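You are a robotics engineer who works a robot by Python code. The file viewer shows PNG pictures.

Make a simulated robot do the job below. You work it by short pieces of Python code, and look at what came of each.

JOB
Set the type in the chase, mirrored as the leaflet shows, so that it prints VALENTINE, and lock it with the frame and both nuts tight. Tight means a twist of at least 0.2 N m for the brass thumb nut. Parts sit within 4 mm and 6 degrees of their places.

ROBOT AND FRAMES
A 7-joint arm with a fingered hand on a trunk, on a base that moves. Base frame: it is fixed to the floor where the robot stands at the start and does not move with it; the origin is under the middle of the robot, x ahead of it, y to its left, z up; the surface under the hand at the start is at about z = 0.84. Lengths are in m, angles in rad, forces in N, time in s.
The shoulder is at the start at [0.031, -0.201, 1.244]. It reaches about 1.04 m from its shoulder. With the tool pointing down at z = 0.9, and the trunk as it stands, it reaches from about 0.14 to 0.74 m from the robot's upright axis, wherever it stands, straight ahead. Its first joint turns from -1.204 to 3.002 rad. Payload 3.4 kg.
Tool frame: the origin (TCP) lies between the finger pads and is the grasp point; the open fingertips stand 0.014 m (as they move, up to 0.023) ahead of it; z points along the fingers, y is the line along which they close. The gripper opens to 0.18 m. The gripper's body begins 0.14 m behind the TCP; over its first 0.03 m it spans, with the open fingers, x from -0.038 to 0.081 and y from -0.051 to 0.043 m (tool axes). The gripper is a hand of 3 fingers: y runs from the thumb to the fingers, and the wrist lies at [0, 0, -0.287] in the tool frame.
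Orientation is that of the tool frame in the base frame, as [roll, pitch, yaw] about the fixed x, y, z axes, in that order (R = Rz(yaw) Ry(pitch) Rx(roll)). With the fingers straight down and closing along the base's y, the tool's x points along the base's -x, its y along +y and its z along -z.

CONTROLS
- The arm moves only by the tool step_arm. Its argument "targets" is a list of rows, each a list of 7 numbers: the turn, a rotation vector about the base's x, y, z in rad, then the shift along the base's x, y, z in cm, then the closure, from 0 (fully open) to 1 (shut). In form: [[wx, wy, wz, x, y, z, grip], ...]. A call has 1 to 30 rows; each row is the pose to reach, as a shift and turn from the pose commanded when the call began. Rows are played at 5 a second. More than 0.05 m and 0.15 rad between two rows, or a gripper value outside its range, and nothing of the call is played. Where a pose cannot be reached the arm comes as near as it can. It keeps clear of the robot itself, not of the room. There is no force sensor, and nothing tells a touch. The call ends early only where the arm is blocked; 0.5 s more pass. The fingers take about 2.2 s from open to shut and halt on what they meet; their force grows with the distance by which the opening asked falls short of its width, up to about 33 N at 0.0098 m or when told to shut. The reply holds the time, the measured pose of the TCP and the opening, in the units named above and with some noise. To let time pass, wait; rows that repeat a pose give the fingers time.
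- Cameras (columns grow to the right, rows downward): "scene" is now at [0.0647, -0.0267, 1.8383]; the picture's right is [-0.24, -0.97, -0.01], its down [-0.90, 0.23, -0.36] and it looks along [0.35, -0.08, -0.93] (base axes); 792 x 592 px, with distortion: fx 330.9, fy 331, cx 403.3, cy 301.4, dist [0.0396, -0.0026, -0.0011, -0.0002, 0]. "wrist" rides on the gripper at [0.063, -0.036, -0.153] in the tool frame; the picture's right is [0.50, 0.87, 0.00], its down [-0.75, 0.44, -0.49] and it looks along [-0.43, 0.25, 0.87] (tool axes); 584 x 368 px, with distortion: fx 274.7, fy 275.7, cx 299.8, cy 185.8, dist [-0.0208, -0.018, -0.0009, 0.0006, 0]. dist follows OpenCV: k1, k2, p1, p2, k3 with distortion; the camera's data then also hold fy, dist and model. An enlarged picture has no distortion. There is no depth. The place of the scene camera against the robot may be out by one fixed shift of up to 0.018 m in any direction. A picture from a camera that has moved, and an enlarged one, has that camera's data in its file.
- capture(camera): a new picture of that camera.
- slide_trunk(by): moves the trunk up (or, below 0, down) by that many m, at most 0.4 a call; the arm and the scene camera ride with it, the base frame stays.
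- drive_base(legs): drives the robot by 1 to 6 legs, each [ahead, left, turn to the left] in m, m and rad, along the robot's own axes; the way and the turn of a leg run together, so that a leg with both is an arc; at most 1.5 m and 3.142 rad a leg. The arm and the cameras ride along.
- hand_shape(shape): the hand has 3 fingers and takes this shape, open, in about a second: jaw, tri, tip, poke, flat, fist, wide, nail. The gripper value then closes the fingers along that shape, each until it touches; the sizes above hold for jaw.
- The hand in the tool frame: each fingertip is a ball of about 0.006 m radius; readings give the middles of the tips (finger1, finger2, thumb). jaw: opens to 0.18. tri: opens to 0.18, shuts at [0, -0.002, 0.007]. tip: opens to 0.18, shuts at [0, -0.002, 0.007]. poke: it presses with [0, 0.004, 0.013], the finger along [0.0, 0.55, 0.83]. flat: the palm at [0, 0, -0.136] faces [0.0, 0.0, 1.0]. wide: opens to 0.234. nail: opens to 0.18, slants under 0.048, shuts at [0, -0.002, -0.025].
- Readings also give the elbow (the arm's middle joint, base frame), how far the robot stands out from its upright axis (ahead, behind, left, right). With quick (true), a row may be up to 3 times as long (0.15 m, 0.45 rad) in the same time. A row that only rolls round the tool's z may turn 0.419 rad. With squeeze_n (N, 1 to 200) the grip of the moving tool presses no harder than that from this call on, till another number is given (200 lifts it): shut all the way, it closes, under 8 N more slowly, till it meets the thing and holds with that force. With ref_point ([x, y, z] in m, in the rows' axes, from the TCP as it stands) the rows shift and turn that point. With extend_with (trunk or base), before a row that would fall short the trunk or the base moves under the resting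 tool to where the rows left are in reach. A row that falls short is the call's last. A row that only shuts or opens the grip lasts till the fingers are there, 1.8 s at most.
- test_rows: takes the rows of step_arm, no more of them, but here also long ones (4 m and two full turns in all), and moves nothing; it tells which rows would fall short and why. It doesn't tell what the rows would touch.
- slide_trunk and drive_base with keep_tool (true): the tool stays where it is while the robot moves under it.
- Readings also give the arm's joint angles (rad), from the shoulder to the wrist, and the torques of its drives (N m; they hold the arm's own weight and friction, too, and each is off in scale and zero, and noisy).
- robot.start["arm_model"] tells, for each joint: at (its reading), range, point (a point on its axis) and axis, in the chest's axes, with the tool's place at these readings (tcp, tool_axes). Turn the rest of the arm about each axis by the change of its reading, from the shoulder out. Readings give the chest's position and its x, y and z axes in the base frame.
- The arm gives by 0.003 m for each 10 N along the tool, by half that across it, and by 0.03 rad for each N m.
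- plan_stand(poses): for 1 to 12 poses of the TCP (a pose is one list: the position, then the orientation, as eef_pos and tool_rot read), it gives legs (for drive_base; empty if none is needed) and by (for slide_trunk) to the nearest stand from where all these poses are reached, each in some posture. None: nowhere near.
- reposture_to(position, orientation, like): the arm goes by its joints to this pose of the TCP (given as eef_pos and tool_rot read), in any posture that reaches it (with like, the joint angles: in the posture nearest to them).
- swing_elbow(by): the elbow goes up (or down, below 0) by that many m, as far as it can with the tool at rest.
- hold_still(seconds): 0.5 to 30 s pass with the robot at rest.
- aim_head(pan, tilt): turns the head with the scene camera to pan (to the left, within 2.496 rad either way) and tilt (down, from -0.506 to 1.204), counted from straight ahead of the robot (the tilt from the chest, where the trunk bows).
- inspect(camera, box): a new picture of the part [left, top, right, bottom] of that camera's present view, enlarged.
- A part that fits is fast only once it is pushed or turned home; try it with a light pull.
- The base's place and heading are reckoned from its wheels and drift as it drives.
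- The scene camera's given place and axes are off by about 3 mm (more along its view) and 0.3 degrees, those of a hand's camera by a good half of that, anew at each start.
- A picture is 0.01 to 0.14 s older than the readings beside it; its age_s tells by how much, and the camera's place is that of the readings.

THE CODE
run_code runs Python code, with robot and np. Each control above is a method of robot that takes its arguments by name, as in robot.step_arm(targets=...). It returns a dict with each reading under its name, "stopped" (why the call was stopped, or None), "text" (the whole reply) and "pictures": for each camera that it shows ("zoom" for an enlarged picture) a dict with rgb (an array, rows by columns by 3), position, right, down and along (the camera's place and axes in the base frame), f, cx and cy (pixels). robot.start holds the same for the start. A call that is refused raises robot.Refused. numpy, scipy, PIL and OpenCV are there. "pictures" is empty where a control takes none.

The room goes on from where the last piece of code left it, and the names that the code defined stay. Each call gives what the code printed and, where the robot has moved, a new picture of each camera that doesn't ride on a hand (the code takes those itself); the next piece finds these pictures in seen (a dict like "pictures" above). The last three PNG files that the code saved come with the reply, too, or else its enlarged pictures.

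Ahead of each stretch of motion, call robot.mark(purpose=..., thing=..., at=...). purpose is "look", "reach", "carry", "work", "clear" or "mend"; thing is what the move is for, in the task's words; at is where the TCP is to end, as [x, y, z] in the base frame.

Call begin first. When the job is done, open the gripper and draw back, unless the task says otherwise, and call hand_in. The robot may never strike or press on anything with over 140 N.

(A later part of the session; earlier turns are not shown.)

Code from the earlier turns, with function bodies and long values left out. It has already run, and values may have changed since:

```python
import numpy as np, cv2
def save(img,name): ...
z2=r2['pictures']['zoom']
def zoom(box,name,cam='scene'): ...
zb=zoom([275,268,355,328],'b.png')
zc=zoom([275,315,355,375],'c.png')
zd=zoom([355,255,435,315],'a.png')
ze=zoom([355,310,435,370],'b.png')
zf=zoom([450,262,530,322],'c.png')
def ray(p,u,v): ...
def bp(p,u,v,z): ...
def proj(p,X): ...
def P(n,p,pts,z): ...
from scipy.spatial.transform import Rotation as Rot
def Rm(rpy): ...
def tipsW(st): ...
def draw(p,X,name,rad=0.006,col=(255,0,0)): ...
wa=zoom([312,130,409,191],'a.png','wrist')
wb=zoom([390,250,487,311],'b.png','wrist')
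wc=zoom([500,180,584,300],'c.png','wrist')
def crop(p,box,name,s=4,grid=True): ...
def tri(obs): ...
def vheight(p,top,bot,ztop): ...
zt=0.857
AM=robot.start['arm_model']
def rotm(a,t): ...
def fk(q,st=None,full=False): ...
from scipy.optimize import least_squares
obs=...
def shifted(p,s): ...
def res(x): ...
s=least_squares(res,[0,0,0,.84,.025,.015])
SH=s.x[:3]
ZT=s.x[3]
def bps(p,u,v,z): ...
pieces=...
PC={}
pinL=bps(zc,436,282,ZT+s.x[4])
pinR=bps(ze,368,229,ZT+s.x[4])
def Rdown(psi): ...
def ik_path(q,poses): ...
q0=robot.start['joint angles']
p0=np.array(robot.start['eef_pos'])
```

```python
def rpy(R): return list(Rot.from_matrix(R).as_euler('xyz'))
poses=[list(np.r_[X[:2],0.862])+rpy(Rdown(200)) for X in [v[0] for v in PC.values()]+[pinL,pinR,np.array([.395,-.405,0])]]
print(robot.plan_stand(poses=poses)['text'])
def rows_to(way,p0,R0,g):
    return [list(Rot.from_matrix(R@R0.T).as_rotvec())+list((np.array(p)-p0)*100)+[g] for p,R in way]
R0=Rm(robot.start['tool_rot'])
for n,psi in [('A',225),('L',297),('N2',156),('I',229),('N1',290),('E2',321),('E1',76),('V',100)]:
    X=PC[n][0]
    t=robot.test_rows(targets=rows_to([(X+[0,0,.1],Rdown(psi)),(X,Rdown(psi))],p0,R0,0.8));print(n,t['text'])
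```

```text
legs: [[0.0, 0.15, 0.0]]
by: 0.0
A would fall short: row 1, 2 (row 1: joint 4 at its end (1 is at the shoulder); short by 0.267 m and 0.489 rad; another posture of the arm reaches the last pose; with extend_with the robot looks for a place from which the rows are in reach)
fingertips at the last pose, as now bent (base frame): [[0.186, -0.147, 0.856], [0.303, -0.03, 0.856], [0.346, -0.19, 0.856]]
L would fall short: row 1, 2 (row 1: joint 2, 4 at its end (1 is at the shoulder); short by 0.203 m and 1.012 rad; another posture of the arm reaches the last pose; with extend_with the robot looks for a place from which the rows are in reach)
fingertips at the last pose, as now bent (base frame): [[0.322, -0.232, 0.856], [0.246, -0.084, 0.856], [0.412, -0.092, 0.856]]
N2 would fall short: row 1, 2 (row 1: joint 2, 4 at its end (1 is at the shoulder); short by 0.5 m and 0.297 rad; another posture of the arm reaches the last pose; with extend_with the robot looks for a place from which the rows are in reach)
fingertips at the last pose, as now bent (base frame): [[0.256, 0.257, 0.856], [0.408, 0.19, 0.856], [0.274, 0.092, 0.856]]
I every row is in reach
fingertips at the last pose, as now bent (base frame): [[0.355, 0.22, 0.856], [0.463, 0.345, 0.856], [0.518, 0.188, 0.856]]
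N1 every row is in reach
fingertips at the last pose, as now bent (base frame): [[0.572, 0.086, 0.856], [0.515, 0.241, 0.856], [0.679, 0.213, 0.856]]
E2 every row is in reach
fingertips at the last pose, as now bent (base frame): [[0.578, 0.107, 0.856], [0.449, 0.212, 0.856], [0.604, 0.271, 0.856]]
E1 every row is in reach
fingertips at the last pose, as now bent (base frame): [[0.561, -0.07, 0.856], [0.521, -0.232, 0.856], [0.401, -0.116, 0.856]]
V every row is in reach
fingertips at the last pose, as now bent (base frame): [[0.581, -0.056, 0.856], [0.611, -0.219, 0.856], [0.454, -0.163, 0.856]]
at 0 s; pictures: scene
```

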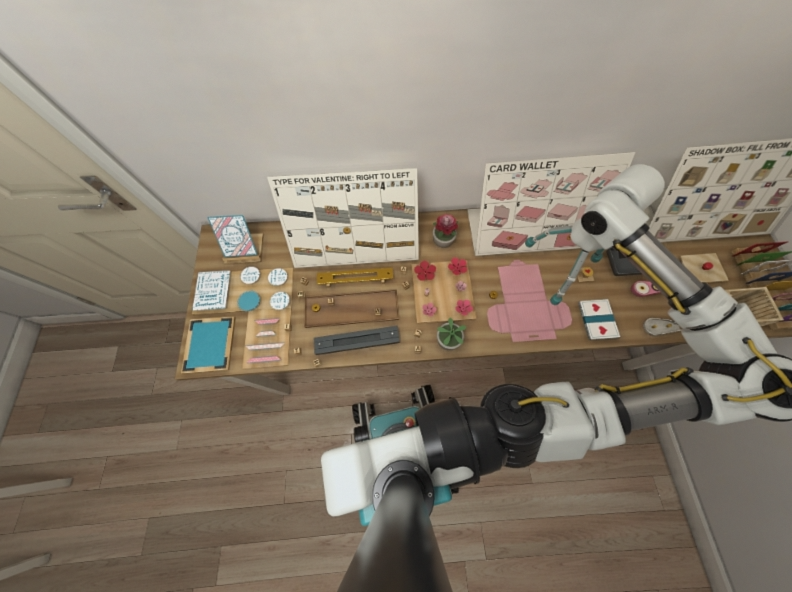

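```python
allp=dict({k:v[0] for k,v in PC.items()},pinL=pinL,pinR=pinR,nut2=np.array([.395,-.405,.85]),frame=np.array([.57,.013,.857]))
for b in [(-0.13,0.17),(-0.14,0.22),(-0.12,0.12)]:
    print(b)
    for n,X in allp.items():
        Xb=X-np.array([b[0],b[1],0])
        q=ik_path(q0,[(p0+(Xb-p0)*t,Rdown(180)) for t in np.linspace(0,1,8)])
        q2=ik_path(q,[(Xb+[0,0,.08],Rdown(180))])
        print('  %6s'%n,q.round(2),'q4 up %.2f'%q2[3],'yaw %.0f..%.0f'%(180-np.degrees(3-q[6]),180+np.degrees(3+q[6])),'elbow',(fk(q,full=True)[2][3]+[b[0],b[1],0]).round(2))
```

```text
(-0.13, 0.17)
       V [ 1.17  0.66 -1.07  1.31  1.18 -1.68 -1.04] q4 up 1.35 yaw -51..293 elbow [ 0.2  -0.25  1.12]
       A [ 0.91  1.25 -1.11  2.36  1.27 -1.57 -0.51] q4 up 2.40 yaw -21..323 elbow [ 0.02 -0.39  1.16]
       L [ 0.94  1.17 -1.09  2.21  1.29 -1.6  -0.6 ] q4 up 2.24 yaw -26..317 elbow [ 0.05 -0.37  1.15]
      E1 [ 1.1   0.8  -1.07  1.59  1.22 -1.69 -0.89] q4 up 1.62 yaw -43..301 elbow [ 0.16 -0.29  1.12]
      N1 [ 1.31  0.01 -1.22  0.86  1.13 -1.63 -0.79] q4 up 0.92 yaw -37..307 elbow [ 0.27 -0.    1.14]
      E2 [ 1.25  0.11 -1.23  1.16  1.13 -1.69 -0.6 ] q4 up 1.21 yaw -26..317 elbow [ 0.27 -0.04  1.12]
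       I [ 1.19  0.15 -1.28  1.54  1.14 -1.76 -0.29] q4 up 1.58 yaw -8..335 elbow [ 0.26 -0.06  1.1 ]
       T [ 1.12  0.28 -1.3   1.88  1.15 -1.82 -0.08] q4 up 1.92 yaw 3..347 elbow [ 0.24 -0.11  1.08]
      N2 [ 1.07  0.44 -1.29  2.12  1.16 -1.84 -0.01] q4 up 2.17 yaw 7..351 elbow [ 0.22 -0.17  1.07]
    pinL [ 1.1   0.45 -1.25  2.    1.18 -1.83 -0.14] q4 up 2.03 yaw -0..344 elbow [ 0.22 -0.17  1.08]
    pinR [ 0.99  0.98 -1.11  2.2   1.26 -1.71 -0.45] q4 up 2.24 yaw -18..326 elbow [ 0.1  -0.34  1.12]
    nut2 [ 0.97  1.25 -1.03  1.52  1.39 -1.49 -1.35] q4 up 1.56 yaw -69..275 elbow [ 0.03 -0.39  1.17]
   frame [ 1.21  0.4  -1.14  1.24  1.14 -1.69 -0.84] q4 up 1.29 yaw -40..304 elbow [ 0.24 -0.15  1.12]
(-0.14, 0.22)
       V [ 1.19  0.67 -1.05  1.18  1.18 -1.66 -1.16] q4 up 1.23 yaw -59..285 elbow [ 0.19 -0.2   1.13]
       A [ 0.9   1.33 -1.1   2.29  1.31 -1.51 -0.64] q4 up 2.33 yaw -29..315 elbow [-0.01 -0.35  1.18]
       L [ 0.94  1.24 -1.07  2.13  1.32 -1.56 -0.73] q4 up 2.17 yaw -34..310 elbow [ 0.02 -0.34  1.16]
      E1 [ 1.1   0.83 -1.05  1.49  1.23 -1.67 -1.02] q4 up 1.53 yaw -50..294 elbow [ 0.14 -0.25  1.12]
      N1 [ 1.31  0.09 -1.2   0.89  1.12 -1.63 -0.84] q4 up 0.95 yaw -40..304 elbow [0.26 0.01 1.14]
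      E2 [ 1.24  0.19 -1.21  1.2   1.13 -1.69 -0.66] q4 up 1.24 yaw -30..314 elbow [ 0.25 -0.03  1.12]
       I [ 1.17  0.26 -1.25  1.59  1.15 -1.77 -0.34] q4 up 1.63 yaw -12..332 elbow [ 0.24 -0.05  1.09]
       T [ 1.1   0.39 -1.27  1.93  1.16 -1.81 -0.15] q4 up 1.97 yaw -0..343 elbow [ 0.22 -0.1   1.08]
      N2 [ 1.05  0.56 -1.25  2.16  1.18 -1.83 -0.09] q4 up 2.20 yaw 3..347 elbow [ 0.19 -0.16  1.07]
    pinL [ 1.08  0.55 -1.21  2.02  1.19 -1.81 -0.23] q4 up 2.06 yaw -5..339 elbow [ 0.19 -0.16  1.08]
    pinR [ 0.98  1.07 -1.08  2.15  1.29 -1.66 -0.57] q4 up 2.19 yaw -25..319 elbow [ 0.07 -0.3   1.13]
    nut2 [ 1.01  1.2  -1.01  1.32  1.37 -1.51 -1.51] q4 up 1.37 yaw -78..266 elbow [ 0.04 -0.33  1.17]
   frame [ 1.22  0.45 -1.12  1.19  1.14 -1.68 -0.93] q4 up 1.24 yaw -45..298 elbow [ 0.23 -0.12  1.12]
(-0.12, 0.12)
       V [ 1.16  0.63 -1.09  1.4   1.18 -1.7  -0.92] q4 up 1.44 yaw -45..299 elbow [ 0.21 -0.29  1.12]
       A [ 0.91  1.15 -1.13  2.42  1.24 -1.63 -0.37] q4 up 2.46 yaw -13..331 elbow [ 0.06 -0.42  1.14]
       L [ 0.95  1.09 -1.11  2.27  1.26 -1.65 -0.47] q4 up 2.31 yaw -19..325 elbow [ 0.08 -0.41  1.13]
      E1 [ 1.09  0.75 -1.09  1.66  1.21 -1.71 -0.78] q4 up 1.70 yaw -37..307 elbow [ 0.18 -0.32  1.11]
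      N1 [ 1.33 -0.09 -1.25  0.79  1.13 -1.61 -0.75] q4 up 0.86 yaw -35..309 elbow [ 0.28 -0.02  1.15]
      E2 [ 1.27  0.01 -1.26  1.1   1.13 -1.68 -0.56] q4 up 1.15 yaw -24..320 elbow [ 0.28 -0.05  1.12]
       I [ 1.2   0.05 -1.31  1.46  1.14 -1.75 -0.25] q4 up 1.50 yaw -6..338 elbow [ 0.27 -0.07  1.1 ]
       T [ 1.14  0.17 -1.34  1.81  1.15 -1.81 -0.03] q4 up 1.85 yaw 6..350 elbow [ 0.26 -0.11  1.08]
      N2 [ 1.09  0.32 -1.33  2.07  1.16 -1.85  0.06] q4 up 2.11 yaw 12..355 elbow [ 0.24 -0.17  1.06]
    pinL [ 1.12  0.34 -1.29  1.95  1.17 -1.83 -0.07] q4 up 1.99 yaw 4..348 elbow [ 0.24 -0.18  1.08]
    pinR [ 1.    0.88 -1.14  2.24  1.24 -1.75 -0.33] q4 up 2.27 yaw -11..333 elbow [ 0.14 -0.36  1.1 ]
    nut2 [ 0.95  1.28 -1.04  1.69  1.38 -1.49 -1.2 ] q4 up 1.73 yaw -61..283 elbow [ 0.03 -0.44  1.17]
   frame [ 1.21  0.34 -1.17  1.27  1.14 -1.7  -0.75] q4 up 1.32 yaw -35..309 elbow [ 0.26 -0.18  1.11]
at 0 s; pictures: none, as the robot has not moved
```

```python
robot.mark(purpose='reach',thing='type V',at=[0.551,-0.147,0.865])
st=robot.drive_base(legs=[[-0.13,0.17,0]]);print(st['text'])
```

```text
time_s: 2.3
eef_pos: [0.2344, -0.3574, 1.0535]
tool_rot: [3.14, -0.003, -3.141]
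width: 0.1801
shape: jaw
fingertips: [[0.0827, 0.0475, 0.0072], [-0.0822, 0.048, 0.007], [-0.0005, -0.0963, 0.0064]]
joint angles: [1.121, 1.735, -0.846, 2.145, 1.765, -1.737, -1.119]
joint torques: [6.22, 8.95, 9.71, -1.53, -0.62, -0.03, -0.03]
elbow: [-0.1219, -0.414, 1.2827]
trunk travel left (down, up): [-0.351, 0.192]
robot x, y, heading: [-0.1297, 0.1686, 0.0]
stands out: [0.457, 0.291, 0.262, 0.666]
chest position: [-0.1193, 0.1622, 1.2438]
chest axes: [[0.9993, 0.0013, -0.0371], [-0.001, 1.0, 0.0061], [0.0371, -0.0061, 0.9993]]
head pan, tilt: [-0.246, 1.201]
at 2 s; pictures: scene
```

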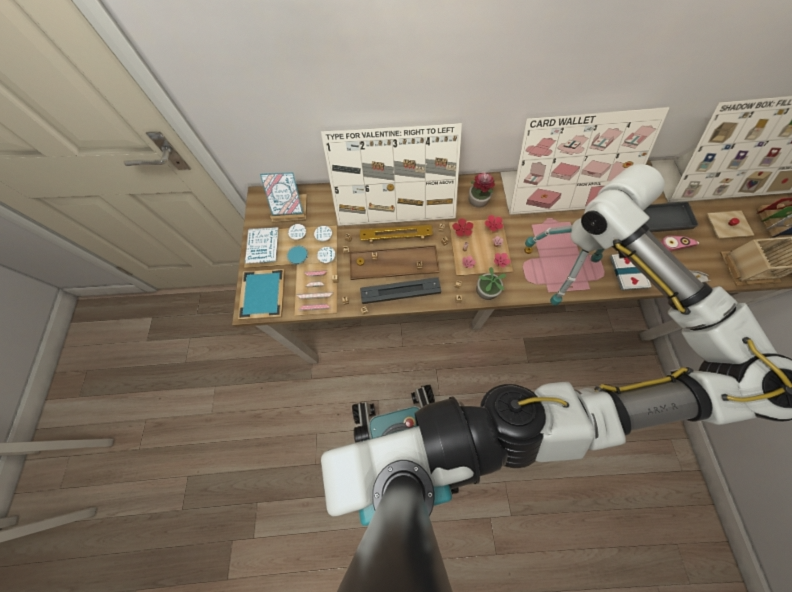

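```python
S1={}
S1['l']=zoom([325,225,405,325],'x.png'); S1['r']=zoom([400,215,480,310],'x.png')
S1['all']=zoom([325,215,475,325],'x.png')
X=np.array([v[0] for v in PC.values()]+[pinL,pinR])
draw(shifted(S1['l'],SH),X,'a.png',0.001);draw(shifted(S1['r'],SH),X,'b.png',0.001)
w1=robot.capture(camera='wrist')['pictures']['wrist'];draw(w1,X,'c.png',0.003)
```

```text
at 2 s; pictures: a.png, b.png, c.png
```

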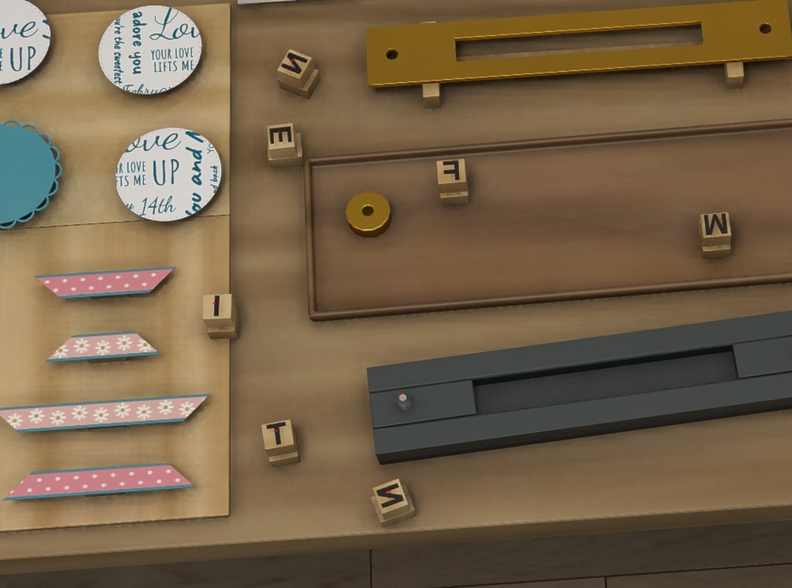

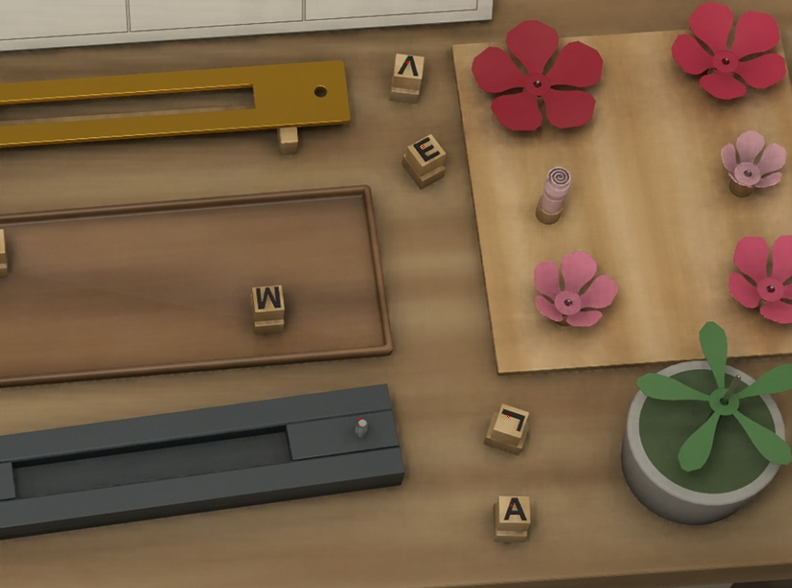

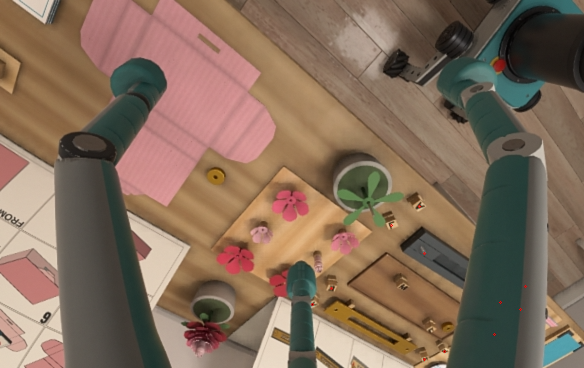

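```python
print('flower c',tri([(wb,111,127),(shifted(zd,SH),691,164)]))
def ortho(p,c,size,z,res=0.0002):
    n=(int(size[0]/res),int(size[1]/res))
    xs=c[0]+size[0]/2-(np.arange(n[0])+.5)*res; ys=c[1]+size[1]/2-(np.arange(n[1])+.5)*res
    G=np.stack(list(np.meshgrid(xs,ys,indexing='ij'))+[np.full(n,z)],-1).reshape(-1,3)
    uv=proj(p,G).reshape(n[0],n[1],2).astype(np.float32)
    im=cv2.remap(p['rgb'],uv[...,0],uv[...,1],cv2.INTER_CUBIC)
    return im,(lambda X:(int((c[1]+size[1]/2-X[1])/res),int((c[0]+size[0]/2-X[0])/res)))
def dirv(a): a=np.radians(a);return np.array([np.cos(a),np.sin(a),0])
im,f=ortho(shifted(z2,SH),(0.45,0.03),(0.40,0.5),0.86,0.0005)
for n,(X,up) in PC.items():
    for k in range(3):
        cv2.circle(im,f(X+0.027*dirv(up+90+120*k)),24,(255,0,0) if k==0 else (0,255,255),1)
save(im,'a.png')
im,f=ortho(shifted(zd,SH),(0.53,-0.16),(0.15,0.2),0.865,0.00025)
X,up=PC['V']
for k in range(3):
    cv2.circle(im,f(X+0.027*dirv(up+90+120*k)),48,(255,0,0),1);cv2.circle(im,f(X+0.027*dirv(up+120*k)),48,(0,255,255),1)
save(im,'b.png')
```

```text
flower c (array([ 0.5233, -0.2138,  0.8603]), [array([-0.0003,  0.    , -0.0001]), array([ 0.0003, -0.    ,  0.0001])])
at 2 s; pictures: a.png, b.png
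```

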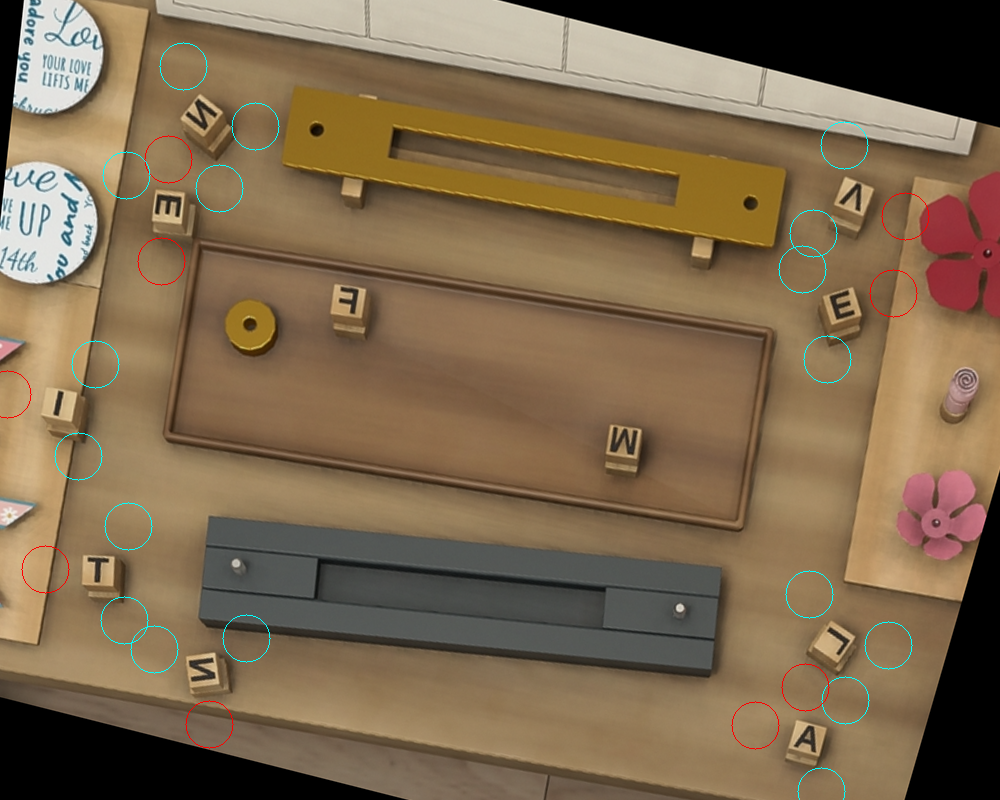

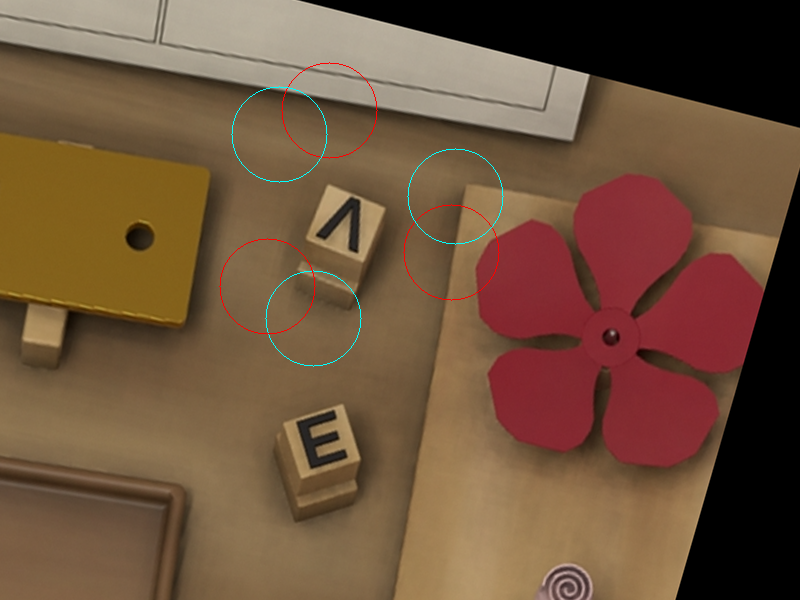

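```python
class C: pass
cm=C(); cm.p=np.array(st['eef_pos']); cm.R=Rm(st['tool_rot']); cm.psi=180.; cm.g=0.; cm.st=st
LOG=[]
def send(poses,**kw):
    # poses: list of (p,R,g), absolute
    i=0;out=None
    while i<len(poses):
        ch=poses[i:i+30];rows=[];prev=np.zeros(3)
        for p,R,g in ch:
            rv=Rot.from_matrix(R@cm.R.T).as_rotvec();n=np.linalg.norm(rv)
            if n>1e-6:
                c=[rv*(1+k*2*np.pi/n) for k in(-1,0,1)];rv=min(c,key=lambda v:np.linalg.norm(v-prev))
            prev=rv
            rows.append([float(x) for x in rv]+[float(x) for x in (np.array(p)-cm.p)*100]+[float(g)])
        out=robot.step_arm(targets=rows,**kw)
        cm.p,cm.R,cm.g=np.array(ch[-1][0],float),ch[-1][1],ch[-1][2];cm.st=out;LOG.append(out)
        if out['stopped']:
            print('STOPPED',out['text']);raise RuntimeError('stopped')
        i+=30
    return out
def pose_R(psi,tilt=(0,0,0)): return Rot.from_rotvec(tilt).as_matrix()@Rdown(psi)
def plan(way,v=0.04,w=0.14,blend=0.03,ramp=2.0):
    # way: list of (p,psi,g); rounded corners, eased in and out
    W=[np.r_[cm.p,cm.psi,cm.g]]+[np.r_[p,psi,g] for p,psi,g in way]
    pts=[W[0]]
    for i in range(1,len(W)-1):
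        a,b,c=W[i-1],W[i],W[i+1]
        fa=min(.5,blend/max(1e-6,np.linalg.norm((a-b)[:3])));fc=min(.5,blend/max(1e-6,np.linalg.norm((c-b)[:3])))
        A=b+(a-b)*fa;Cc=b+(c-b)*fc
        pts+=[(1-t)**2*A+2*t*(1-t)*b+t*t*Cc for t in np.linspace(0,1,12)]
    pts=np.array(pts+[W[-1]]);d=np.diff(pts,axis=0)
    L=np.r_[0,np.cumsum(np.maximum(np.maximum(np.linalg.norm(d[:,:3],axis=1)/v,np.radians(abs(d[:,3]))/w),1e-6))]
    ramp=min(ramp,max(L[-1],1.0));N=int(np.ceil(max(L[-1],ramp)+ramp));vv=L[-1]/(N-ramp)
    def s(t): return vv*t*t/(2*ramp) if t<ramp else (L[-1]-vv*(N-t)**2/(2*ramp) if t>N-ramp else vv*(t-ramp/2))
    return np.array([[np.interp(s(t),L,pts[:,k]) for k in range(5)] for t in range(1,N+1)])
def go(way,test=False,squeeze=None,**kw):
    Q=plan(way,**kw)
    if test:
        rows=[[0,0,float(np.radians(q[3]-cm.psi))]+list((q[:3]-cm.p)*100)+[q[4]] for q in Q[np.unique(np.linspace(0,len(Q)-1,min(30,len(Q))).round().astype(int))]]
        t=robot.test_rows(targets=rows)['text'];print(len(Q),'rows:',t);return 'every row is in reach' in t
    o=send([(q[:3],pose_R(q[3]),q[4]) for q in Q],**({} if squeeze is None else {'squeeze_n':squeeze}));cm.psi=Q[-1,3];return o
def rep(o=None):
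    o=o or cm.st;R=Rm(o['tool_rot'])
    print('t',o['time_s'],'pos',np.array(o['eef_pos']),'err mm',((np.array(o['eef_pos'])-cm.p)*1000).round(1),'rot err deg',np.degrees(Rot.from_matrix(R@cm.R.T).as_rotvec()).round(2),'w',o['width'])
    print('  tips',o['fingertips'],'q',o['joint angles'],'tau',o['joint torques'],'elbow',o['elbow'],'chest',o['chest position'])
V=PC['V'][0]
way=[((0.44,-0.19,1.04),110,0.7),((V[0],V[1],0.98),75,0.84),((V[0],V[1],0.92),70.5,0.84)]
if go(way,test=True):
    robot.mark(purpose='reach',thing='type V',at=[float(V[0]),float(V[1]),0.865])
    go(way,blend=0.06);rep()
    w2=robot.capture(camera='wrist')['pictures']['wrist'];draw(w2,np.r_[X.reshape(-1,3),tipsW(cm.st)],'a.png',0.006)
```

```text
17 rows: every row is in reach
fingertips at the last pose, as now bent (base frame): [[0.622, -0.084, 0.915], [0.567, -0.241, 0.914], [0.459, -0.115, 0.915]]
t 7.0 pos [ 0.5484 -0.1474  0.9203] err mm [-2.5 -0.   0.3] rot err deg [0.13 0.36 0.2 ] w 0.0292
  tips [[0.0178, 0.0108, 0.0068], [-0.0178, 0.0112, 0.0082], [-0.0004, -0.0209, 0.0066]] q [1.351, 0.726, -1.243, 1.379, 1.351, -1.688, 0.946] tau [24.56, 3.25, 9.65, 2.14, -0.59, -0.07, 0.0] elbow [0.2, -0.2662, 1.1788] chest [-0.1169, 0.1639, 1.2461]
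at 7 s; pictures: scene, a.png
```

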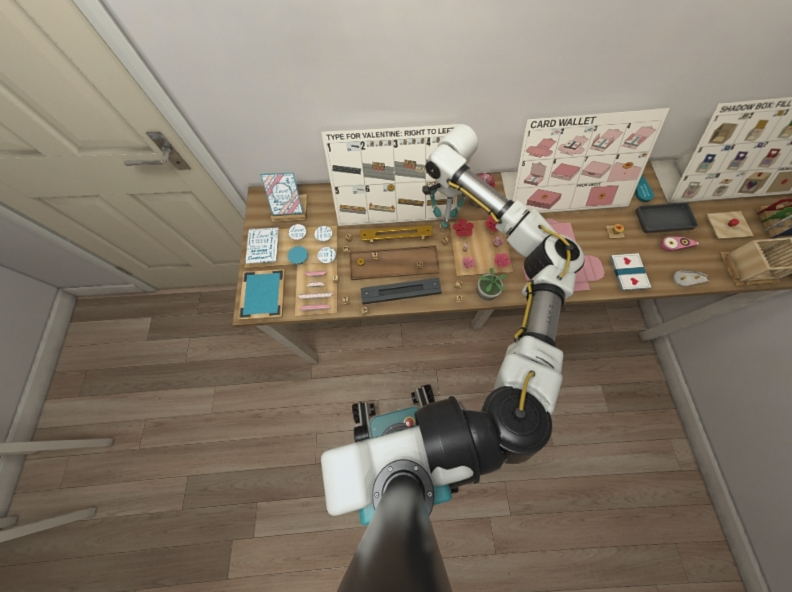

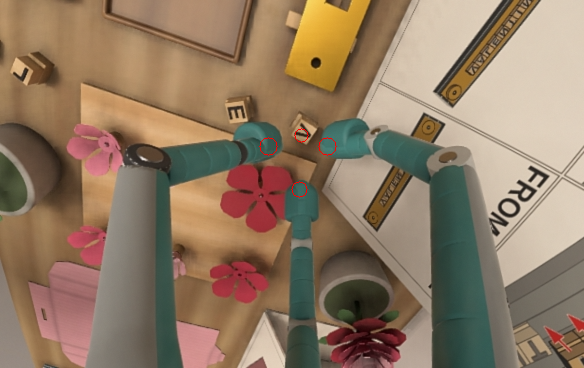

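```python
def wz(X,name='x.png',half=48.6):
    p=robot.capture(camera='wrist')['pictures']['wrist'];u,v=proj(p,X)[0]
    hw,hh=half,half*368/584
    u=np.clip(u,hw,584-hw);v=np.clip(v,hh,368-hh)
    return zoom([int(round(u-hw)),int(round(v-hh)),int(round(u+hw)),int(round(v+hh))],name,'wrist')
hV=wz(V-[0,0,.008],'a.png')
hT=wz(np.array(cm.st['eef_pos']),'b.png',100)
sV=zoom([410,165,490,245],'c.png')
print(hV['f'],hV['position'])
```

```text
1649.5 [ 0.5369 -0.0764  1.073 ]
at 7 s; pictures: a.png, b.png, c.png
```

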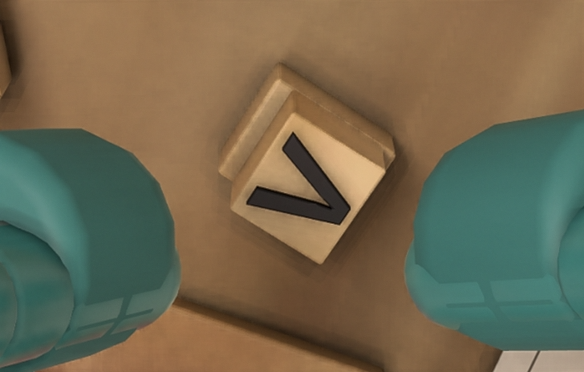

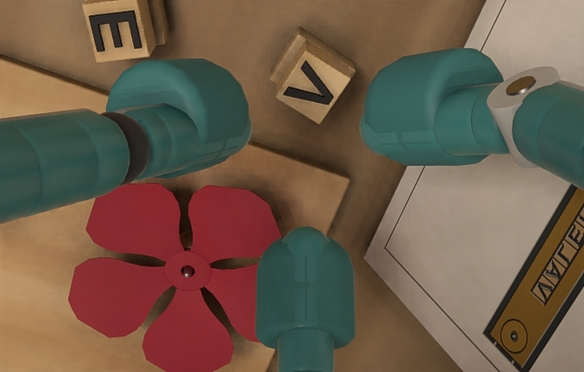

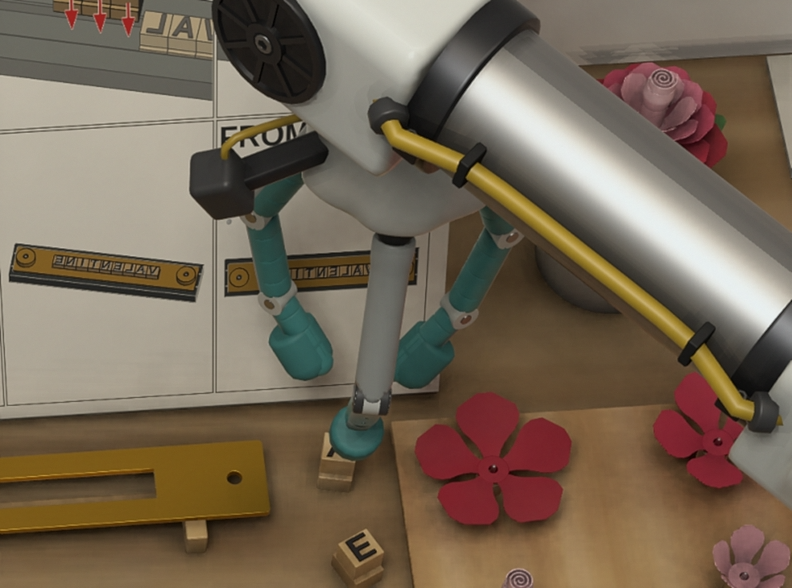

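```python
from scipy.ndimage import map_coordinates, gaussian_filter
def box_edges(lo,hi):
    E=[]
    for ax in range(3):
        o=[a for a in range(3) if a!=ax]
        for i in (lo,hi):
            for j in (lo,hi):
                a=np.zeros(3);a[o[0]]=i[o[0]];a[o[1]]=j[o[1]];b=a.copy();a[ax]=lo[ax];b[ax]=hi[ax];E.append((a,b))
    return E
def hidden(Xo,co,boxes,eps=1.5e-4):
    h=np.zeros(len(Xo),bool);d=co-Xo;d[np.abs(d)<1e-12]=1e-12
    for lo,hi in boxes:
        t1=(np.array(lo)+eps-Xo)/d;t2=(np.array(hi)-eps-Xo)/d
        tn=np.minimum(t1,t2).max(1);tf=np.maximum(t1,t2).min(1);h|=(tn<tf)&(tf>0)&(tn<1)
    return h
def tealmask(p,dil=4):
    im=gaussian_filter(p['rgb'].astype(float),(1,1,0));m=(im[...,1]>im[...,0]*1.25+3)
    return cv2.dilate(m.astype(np.uint8),np.ones((2*dil+1,2*dil+1),np.uint8))>0
def fit(model,x0,pics,free=None,search=(12,6,3,2),n=14,minG=2.5,prior=None,name=None,verbose=True,sc=2):
    # model(x,k)-> R,t,edges,boxes ; edges in object frame
    x=np.array(x0,float);free=list(range(len(x))) if free is None else free
    ims=[gaussian_filter(p['rgb'].astype(float),(.8,.8,0)) for p in pics];masks=[tealmask(p)|p.get('mask',False) for p in pics]
    ts=np.linspace(.1,.9,n)
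    def samp(x,k):
        R,t,E,B=model(x,k);E=np.array(E);Xo=(E[:,None,0]*(1-ts)[None,:,None]+E[:,None,1]*ts[None,:,None]).reshape(-1,3)
        D=np.repeat(E[:,1]-E[:,0],n,0);return R,t,Xo,D,B
    for sr in search:
        data=[]
        for k,p in enumerate(pics):
            R,t,Xo,D,B=samp(x,k);Xw=Xo@R.T+t;uv=proj(p,Xw);tg=proj(p,(Xo+D*.01)@R.T+t)-uv;ln=np.linalg.norm(tg,axis=1);tg/=ln[:,None]+1e-12;nr=np.c_[-tg[:,1],tg[:,0]]
            H,Wd=ims[k].shape[:2]
            ok=~hidden(Xo,R.T@(p['position']-t),B)&(uv[:,0]>sr+2)&(uv[:,0]<Wd-sr-3)&(uv[:,1]>sr+2)&(uv[:,1]<H-sr-3)&(ln*100>5)
            idx=np.where(ok)[0];idx=idx[~masks[k][uv[idx,1].round().astype(int),uv[idx,0].round().astype(int)]]
            s=np.arange(-sr-1,sr+1.01,.5)
            prof=0
            for a in (-2,-1,0,1,2):
                Pp=uv[idx,None]+s[None,:,None]*nr[idx,None]+a*tg[idx,None]
                prof=prof+np.stack([map_coordinates(ims[k][...,c],[Pp[...,1],Pp[...,0]],order=1,mode='nearest') for c in range(3)],-1)/5
            G=np.linalg.norm(prof[:,2:]-prof[:,:-2],axis=2);s2=s[1:-1]
            Gw=np.sqrt(G)*np.exp(-.5*(s2/(sr*.8))**2)
            pk=np.zeros_like(G,bool);pk[:,1:-1]=(G[:,1:-1]>=G[:,:-2])&(G[:,1:-1]>=G[:,2:])&(G[:,1:-1]>minG)
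            j=(Gw*pk).argmax(1);good=pk[np.arange(len(j)),j];idx=idx[good];G=G[good];j=j[good];a=np.arange(len(j))
            off=s2[j]+.5*.5*(G[a,j-1]-G[a,j+1])/(G[a,j-1]-2*G[a,j]+G[a,j+1]-1e-9)
            data.append((idx,uv[idx]+off[:,None]*nr[idx],nr[idx],np.minimum(1,G[a,j]/8)))
        def res(y):
            xx=x.copy();xx[free]=y;r=[]
            for k,p in enumerate(pics):
                idx,q,nr,wt=data[k]
                if len(idx)==0: continue
                R,t,Xo,D,B=samp(xx,k);r.append(((proj(p,Xo[idx]@R.T+t)-q)*nr).sum(1)*wt)
            if prior is not None: r.append(prior(xx))
            return np.concatenate(r)
        so=least_squares(res,x[free],loss='soft_l1' if sr>4 else 'cauchy',f_scale=max(.5,sr/5),x_scale='jac');x[free]=so.x
    sd=np.sqrt(np.diag(np.linalg.pinv(so.jac.T@so.jac)))*.5
    if verbose: print('fit n',[len(d[0]) for d in data],'med res %.2f'%np.median(abs(so.fun)),'x',x,'sd',sd)
    if name:
        for k,p in enumerate(pics):
            if k>=len(name) or name[k] is None: continue
            im=cv2.resize(p['rgb'],None,fx=sc,fy=sc,interpolation=cv2.INTER_CUBIC);R,t,Xo,D,B=samp(x,k);uv=proj(p,Xo@R.T+t)[~hidden(Xo,R.T@(p['position']-t),B)]
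            for u,v in uv:
                if abs(u)<3000 and abs(v)<3000: cv2.circle(im,(int(round((u+.5)*sc-.5)),int(round((v+.5)*sc-.5))),1,(255,0,0),-1)
            for u,v in data[k][1]: cv2.circle(im,(int(round((u+.5)*sc-.5)),int(round((v+.5)*sc-.5))),1,(0,255,0),-1)
            save(im,name[k])
    return x
def Rz(a): return Rot.from_euler('z',a,degrees=True).as_matrix()
# type: object x = letter up, y = left ; origin at top centre ; units mm for dims
TD=dict(w=15.6,d=15.,fd=20.,hh=11.6,fh=9.4)
def typegeom(w,d,fd,hh,fh):
    B=[(np.array([-d/2,-w/2,-hh])/1e3,np.array([d/2,w/2,0])/1e3),(np.array([-fd/2,-w/2,-hh-fh])/1e3,np.array([fd/2,w/2,-hh])/1e3)]
    E=[e for e in box_edges(*B[0]) if not(abs(e[0][2]+hh/1e3)<1e-9 and abs(e[1][2]+hh/1e3)<1e-9 and e[0][0]!=e[1][0])]+[e for e in box_edges(*B[1]) if not(abs(e[0][2]+hh/1e3)<1e-9 and abs(e[1][2]+hh/1e3)<1e-9 and e[0][0]!=e[1][0])]
    return E,B
def tmodel(x,k):
    E,B=typegeom(*x[6:11]);return Rot.from_rotvec(np.radians([x[4],x[5],0])).as_matrix()@Rz(x[3]),x[:3]/1e3,E,B
c=P('V',hV,[(296,111),(386,170),(320,265),(230,208)],0.8615).mean(0)
xV=fit(tmodel,np.r_[c*1e3,160.5,0,0,list(TD.values())],[hV],free=[0,1,3,6,7,8,9,10],search=(4,3,2),name=['a.png'],minG=1.5)
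```

```text
V mean [ 0.5528 -0.1446  0.8615]
    [ 0.5492 -0.1346  0.8615] len 0.0142 ang -22.6
    [ 0.5624 -0.1401  0.8615] len 0.0158 ang -112.0
    [ 0.5564 -0.1547  0.8615] len 0.0145 ang 157.2
    [ 0.5431 -0.1491  0.8615] len 0.0157 ang 67.0
fit n [203] med res 0.29 x [ 552.6474 -144.7401  861.5     158.1187    0.        0.       15.5335   14.6124   19.6074   11.3173    8.2939] sd [0.012  0.0154 0.1048 0.0284 0.0251 0.038  0.139  0.1832]
at 7 s; pictures: a.png
```

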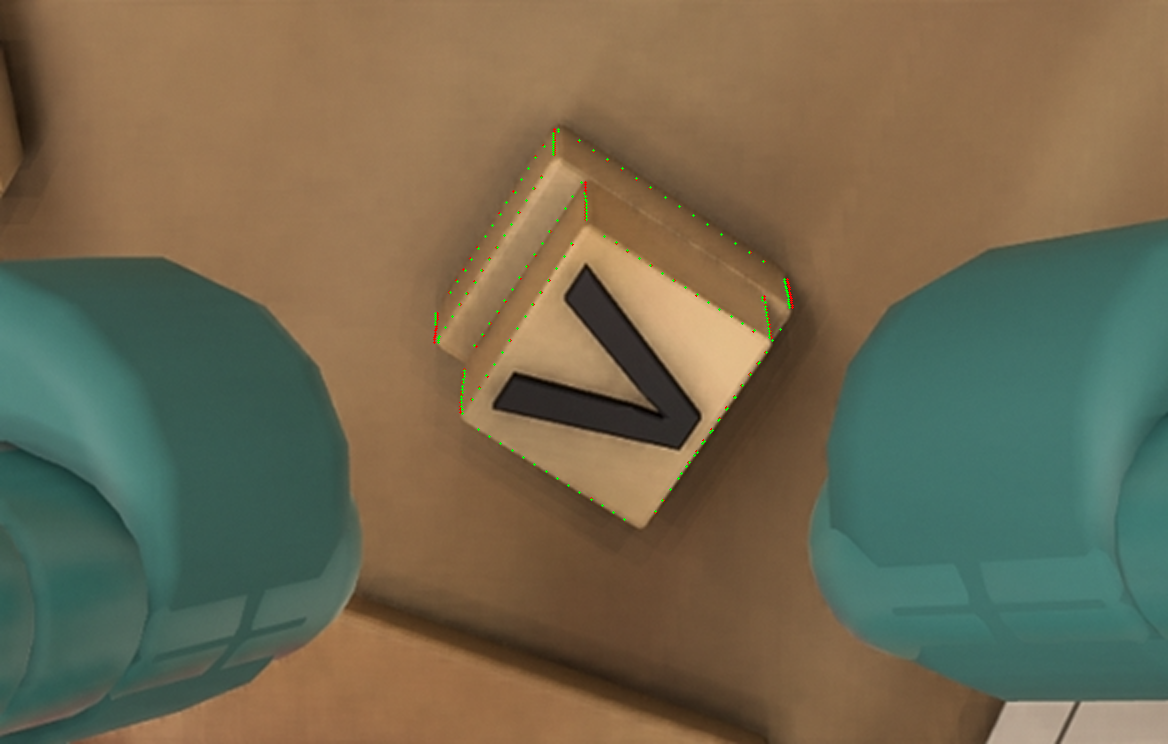

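```python
CAL={'h1':dict(st=cm.st,full=w2,V=hV)}
CAL['h1']['L']=wz(PC['L'][0]);CAL['h1']['E1']=wz(PC['E1'][0]);CAL['h1']['hole']=wz(np.array([0.55,-0.095,0.857]))
def sync(rot=True):
    cm.p=np.array(cm.st['eef_pos'])
    if rot: cm.R=Rm(cm.st['tool_rot'])
sync()
G=xV[:3]/1e3-0.002*dirv(xV[3]);G[2]=0.8645
go([(G+[0,0,.02],xV[3]-90,0.84),(G,xV[3]-90,0.84)],v=0.02,blend=0.01);rep()
gV=wz(xV[:3]/1e3-[0,0,.005])
x2=fit(tmodel,xV,[gV],free=[0,1,3],name=['a.png'],minG=1.5)
x3=fit(tmodel,x2,[hV,gV],free=[0,1,2,3,6,7,8,9,10],search=(6,3,2),minG=1.5)
sg=zoom([410,185,490,265],'c.png')
```

```text
t 8.5 pos [ 0.5563 -0.1438  0.8658] err mm [1.8 1.7 1.3] rot err deg [-0.08 -0.19 -0.11] w 0.0292
  tips [[0.0178, 0.0108, 0.0068], [-0.0178, 0.0112, 0.0082], [-0.0004, -0.0209, 0.0066]] q [1.293, 0.703, -1.283, 1.332, 1.314, -1.588, 0.977] tau [23.73, 2.79, 9.06, 1.98, -0.73, 0.11, -0.06] elbow [0.1998, -0.2573, 1.1548] chest [-0.1166, 0.1639, 1.2446]
fit n [143] med res 0.46 x [ 552.1086 -144.852   861.5     159.0816    0.        0.       15.5335   14.6124   19.6074   11.3173    8.2939] sd [0.0191 0.0206 0.1329]
fit n [174, 143] med res 0.31 x [ 552.2066 -143.906   863.7533  158.5198    0.        0.       15.2896   15.0076   19.4052    9.603    10.1861] sd [0.0154 0.0721 0.1785 0.1    0.0316 0.0339 0.0385 0.1282 0.1444]
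at 8 s; pictures: scene, x.png, a.png, c.png
```

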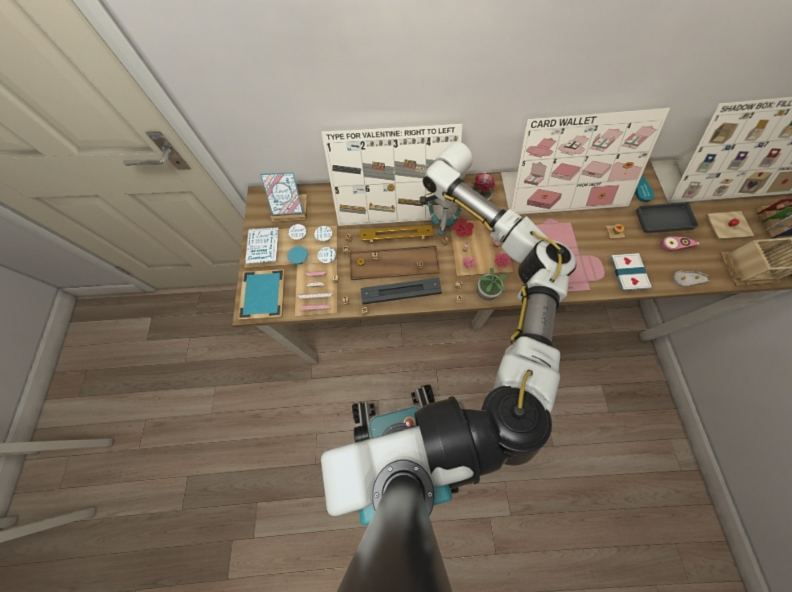

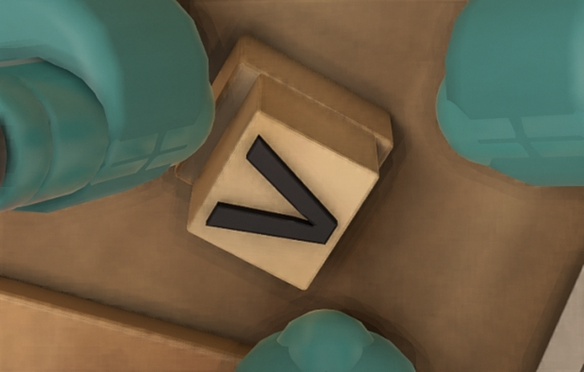

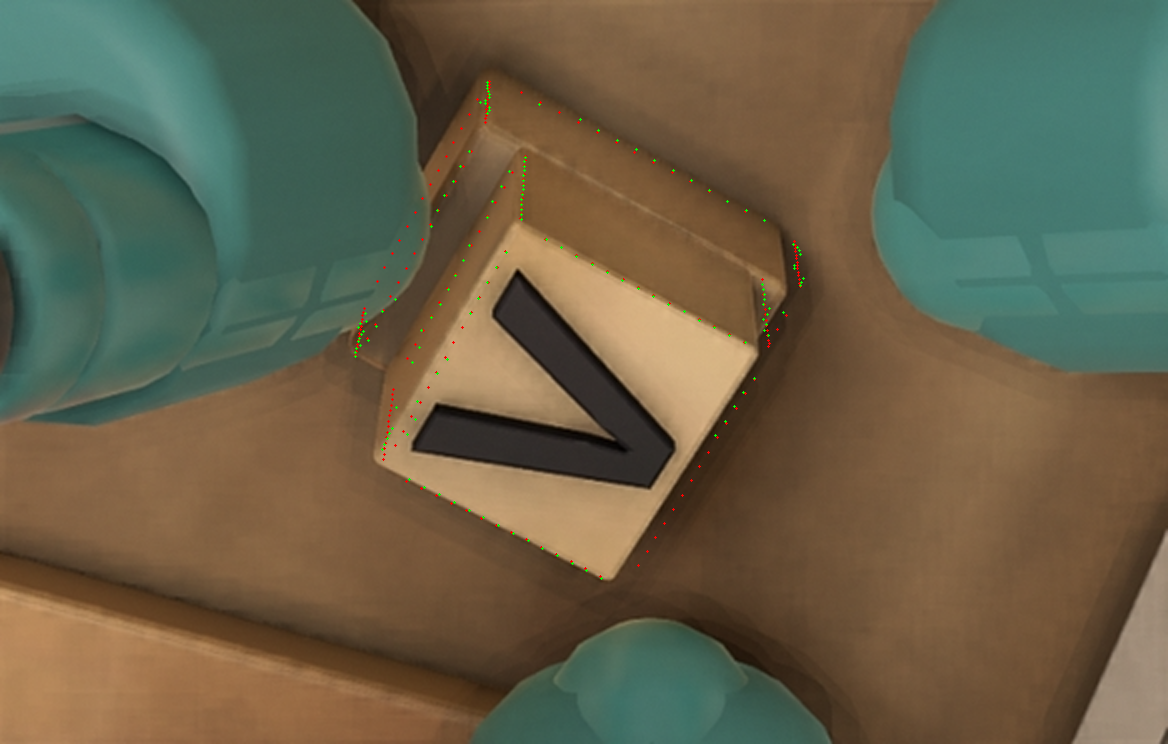

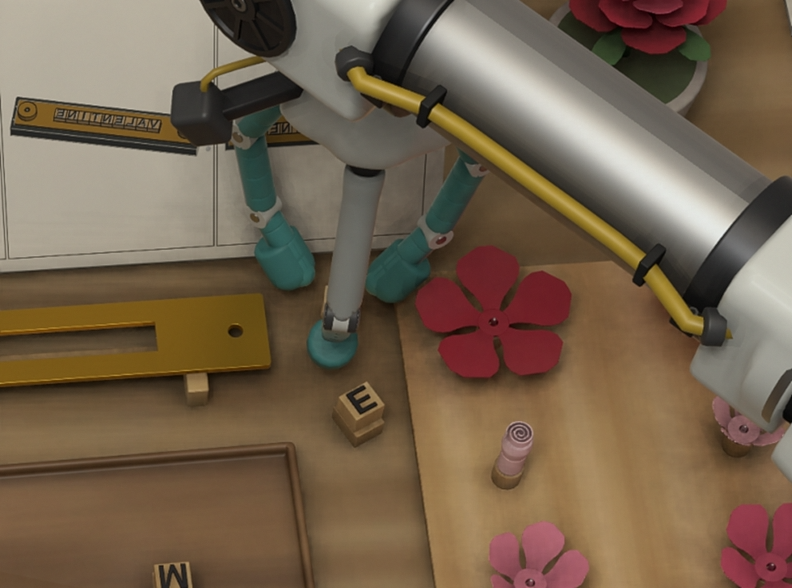

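```python
ps=[robot.capture(camera='wrist')['pictures']['wrist'] for i in range(5)]
for p in ps: print(p['position'],p['along'],p['right'])
print(gV['position'],gV['along'])
print(np.array(cm.st['eef_pos'])+Rm(cm.st['tool_rot'])@[0.063,-0.036,-0.153])
def gsearch(model,x0,p,rng=(4,4,6),step=(.25,.25,1.5),k=0,idx=(0,1,3)):
    im=gaussian_filter(p['rgb'].astype(float),(1.2,1.2,0));gy,gx=np.gradient(im,axis=(0,1));m=tealmask(p)|p.get('mask',False)
    gx[m]=0;gy[m]=0;best=(-1,None);ts=np.linspace(.08,.92,10)
    for da in np.arange(-rng[2],rng[2]+.01,step[2]):
        x=np.array(x0,float);x[idx[2]]+=da;R,t,E,B=model(x,k);E=np.array(E)
        Xo=(E[:,None,0]*(1-ts)[None,:,None]+E[:,None,1]*ts[None,:,None]).reshape(-1,3);D=np.repeat(E[:,1]-E[:,0],len(ts),0)
        ok=~hidden(Xo,R.T@(p['position']-t),B);Xo=Xo[ok];D=D[ok]
        uv=proj(p,Xo@R.T+t);tg=proj(p,(Xo+D*.01)@R.T+t)-uv;ln=np.linalg.norm(tg,axis=1);nr=np.c_[-tg[:,1],tg[:,0]]/(ln[:,None]+1e-12)
        J=[]
        for i in idx[:2]:
            xx=x.copy();xx[i]+=1;R2,t2,_,_=model(xx,k);J.append(proj(p,Xo@R2.T+t2)-uv)
        a,b=[v.ravel() for v in np.meshgrid(np.arange(-rng[0],rng[0]+.01,step[0]),np.arange(-rng[1],rng[1]+.01,step[1]))]
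        U=uv[None]+a[:,None,None]*J[0][None]+b[:,None,None]*J[1][None];H,W_=m.shape
        u=np.clip(U[...,0].round().astype(int),0,W_-1);v=np.clip(U[...,1].round().astype(int),0,H-1)
        g=np.linalg.norm(gx[v,u]*nr[None,:,0,None]+gy[v,u]*nr[None,:,1,None],axis=-1)
        s=(np.minimum(g,10)*np.minimum(ln*100,60)[None]).sum(1);j=s.argmax()
        if s[j]>best[0]:
            x[idx[0]]+=a[j];x[idx[1]]+=b[j];best=(s[j],x)
    return best[1]
x2=gsearch(tmodel,xV,gV,step=(.15,.15,1.5));print(x2)
x2=fit(tmodel,x2,[gV],free=[0,1,3,6,7,8,9,10],search=(4,3,2),name=['a.png'],minG=1.5)
```

```text
[ 0.5448 -0.0737  1.0174] [ 0.0702 -0.4874 -0.8704] [0.9901 0.1399 0.0016]
[ 0.5448 -0.0737  1.0174] [ 0.0702 -0.4874 -0.8704] [0.9901 0.1399 0.0016]
[ 0.5448 -0.0737  1.0174] [ 0.0702 -0.4874 -0.8704] [0.9901 0.1399 0.0016]
[ 0.5448 -0.0737  1.0174] [ 0.0702 -0.4874 -0.8704] [0.9901 0.1399 0.0016]
[ 0.5448 -0.0737  1.0174] [ 0.0702 -0.4874 -0.8704] [0.9901 0.1399 0.0016]
[ 0.5448 -0.0737  1.0174] [ 0.0702 -0.4874 -0.8704]
[ 0.546  -0.0717  1.0187]
[ 551.4974 -144.6901  861.5     158.1187    0.        0.       15.5335   14.6124   19.6074   11.3173    8.2939]
fit n [177] med res 0.24 x [ 551.5453 -144.6586  861.5     158.2032    0.        0.       15.3991   14.4956   19.4513   11.548     8.8627] sd [0.0095 0.0155 0.0988 0.0302 0.02   0.0416 0.1284 0.1616]
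at 8 s; pictures: a.png
```

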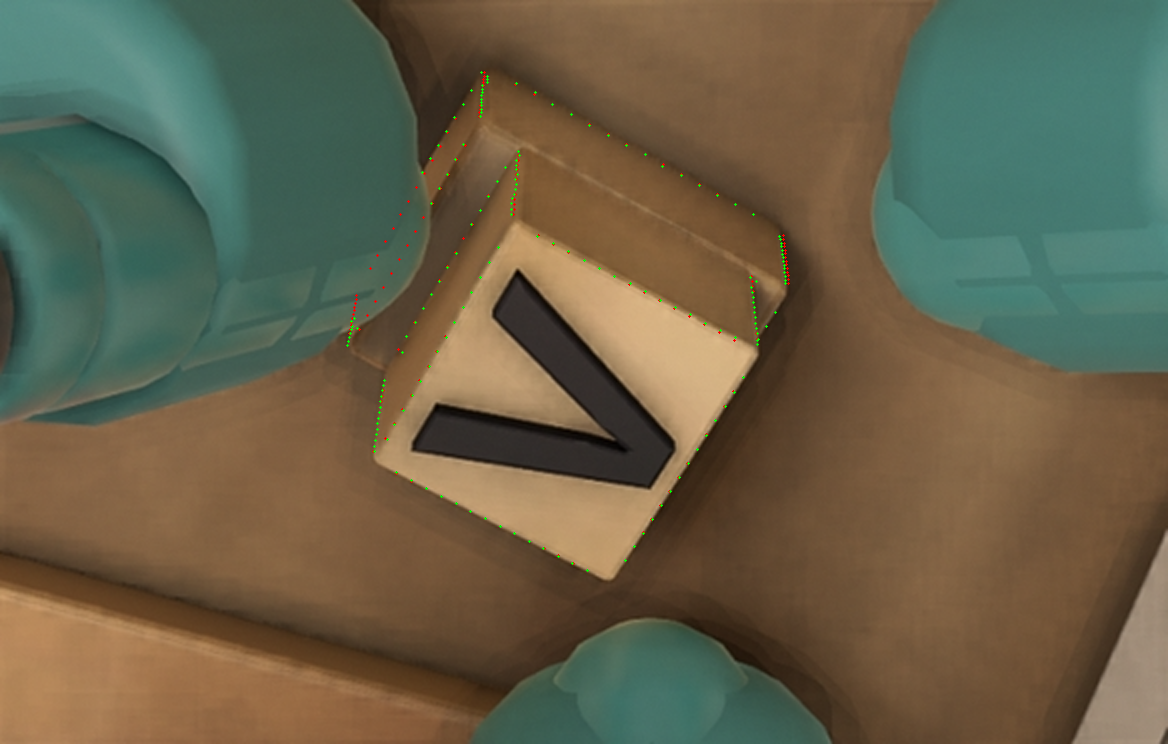

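```python
CAL['g1']=dict(st=cm.st,V=gV,full=ps[0])
def grip(g,n=1,**kw):
    return send([(cm.p,cm.R,g)]*n,**kw)
grip(1.0,1,squeeze_n=10);rep()
cV=wz(xV[:3]/1e3-[0,0,.005],'b.png');print(cV['position'],cV['along'])
print(np.array(cm.st['eef_pos'])+Rm(cm.st['tool_rot'])@[0.063,-0.036,-0.153])
x=gsearch(tmodel,x2,cV,rng=(4,4,12),step=(.15,.15,1.5))
x=fit(tmodel,x,[cV],free=[0,1,3,4,5],search=(4,3,2),name=['a.png'],minG=1.5)
```

```text
t 10.1 pos [ 0.5562 -0.1438  0.8657] err mm [1.7 1.7 1.2] rot err deg [-0.08 -0.19 -0.11] w 0.0135
  tips [[0.0123, 0.003, 0.0062], [-0.0114, 0.0037, 0.0064], [-0.0001, -0.0045, 0.0037]] q [1.293, 0.703, -1.283, 1.332, 1.312, -1.587, 0.977] tau [24.26, 2.97, 9.36, 2.07, -0.6, 0.03, -0.04] elbow [0.1998, -0.2573, 1.1548] chest [-0.1166, 0.1639, 1.2446]
[ 0.5446 -0.0738  1.0173] [ 0.0708 -0.4873 -0.8704]
[ 0.5459 -0.0717  1.0186]
fit n [36] med res 0.22 x [ 548.8156 -146.9875  861.5     160.434     1.7038   -1.7596   15.3991   14.4956   19.4513   11.548     8.8627] sd [0.0409 0.1027 0.2283 0.409  0.2056]
at 10 s; pictures: scene, b.png, a.png
```

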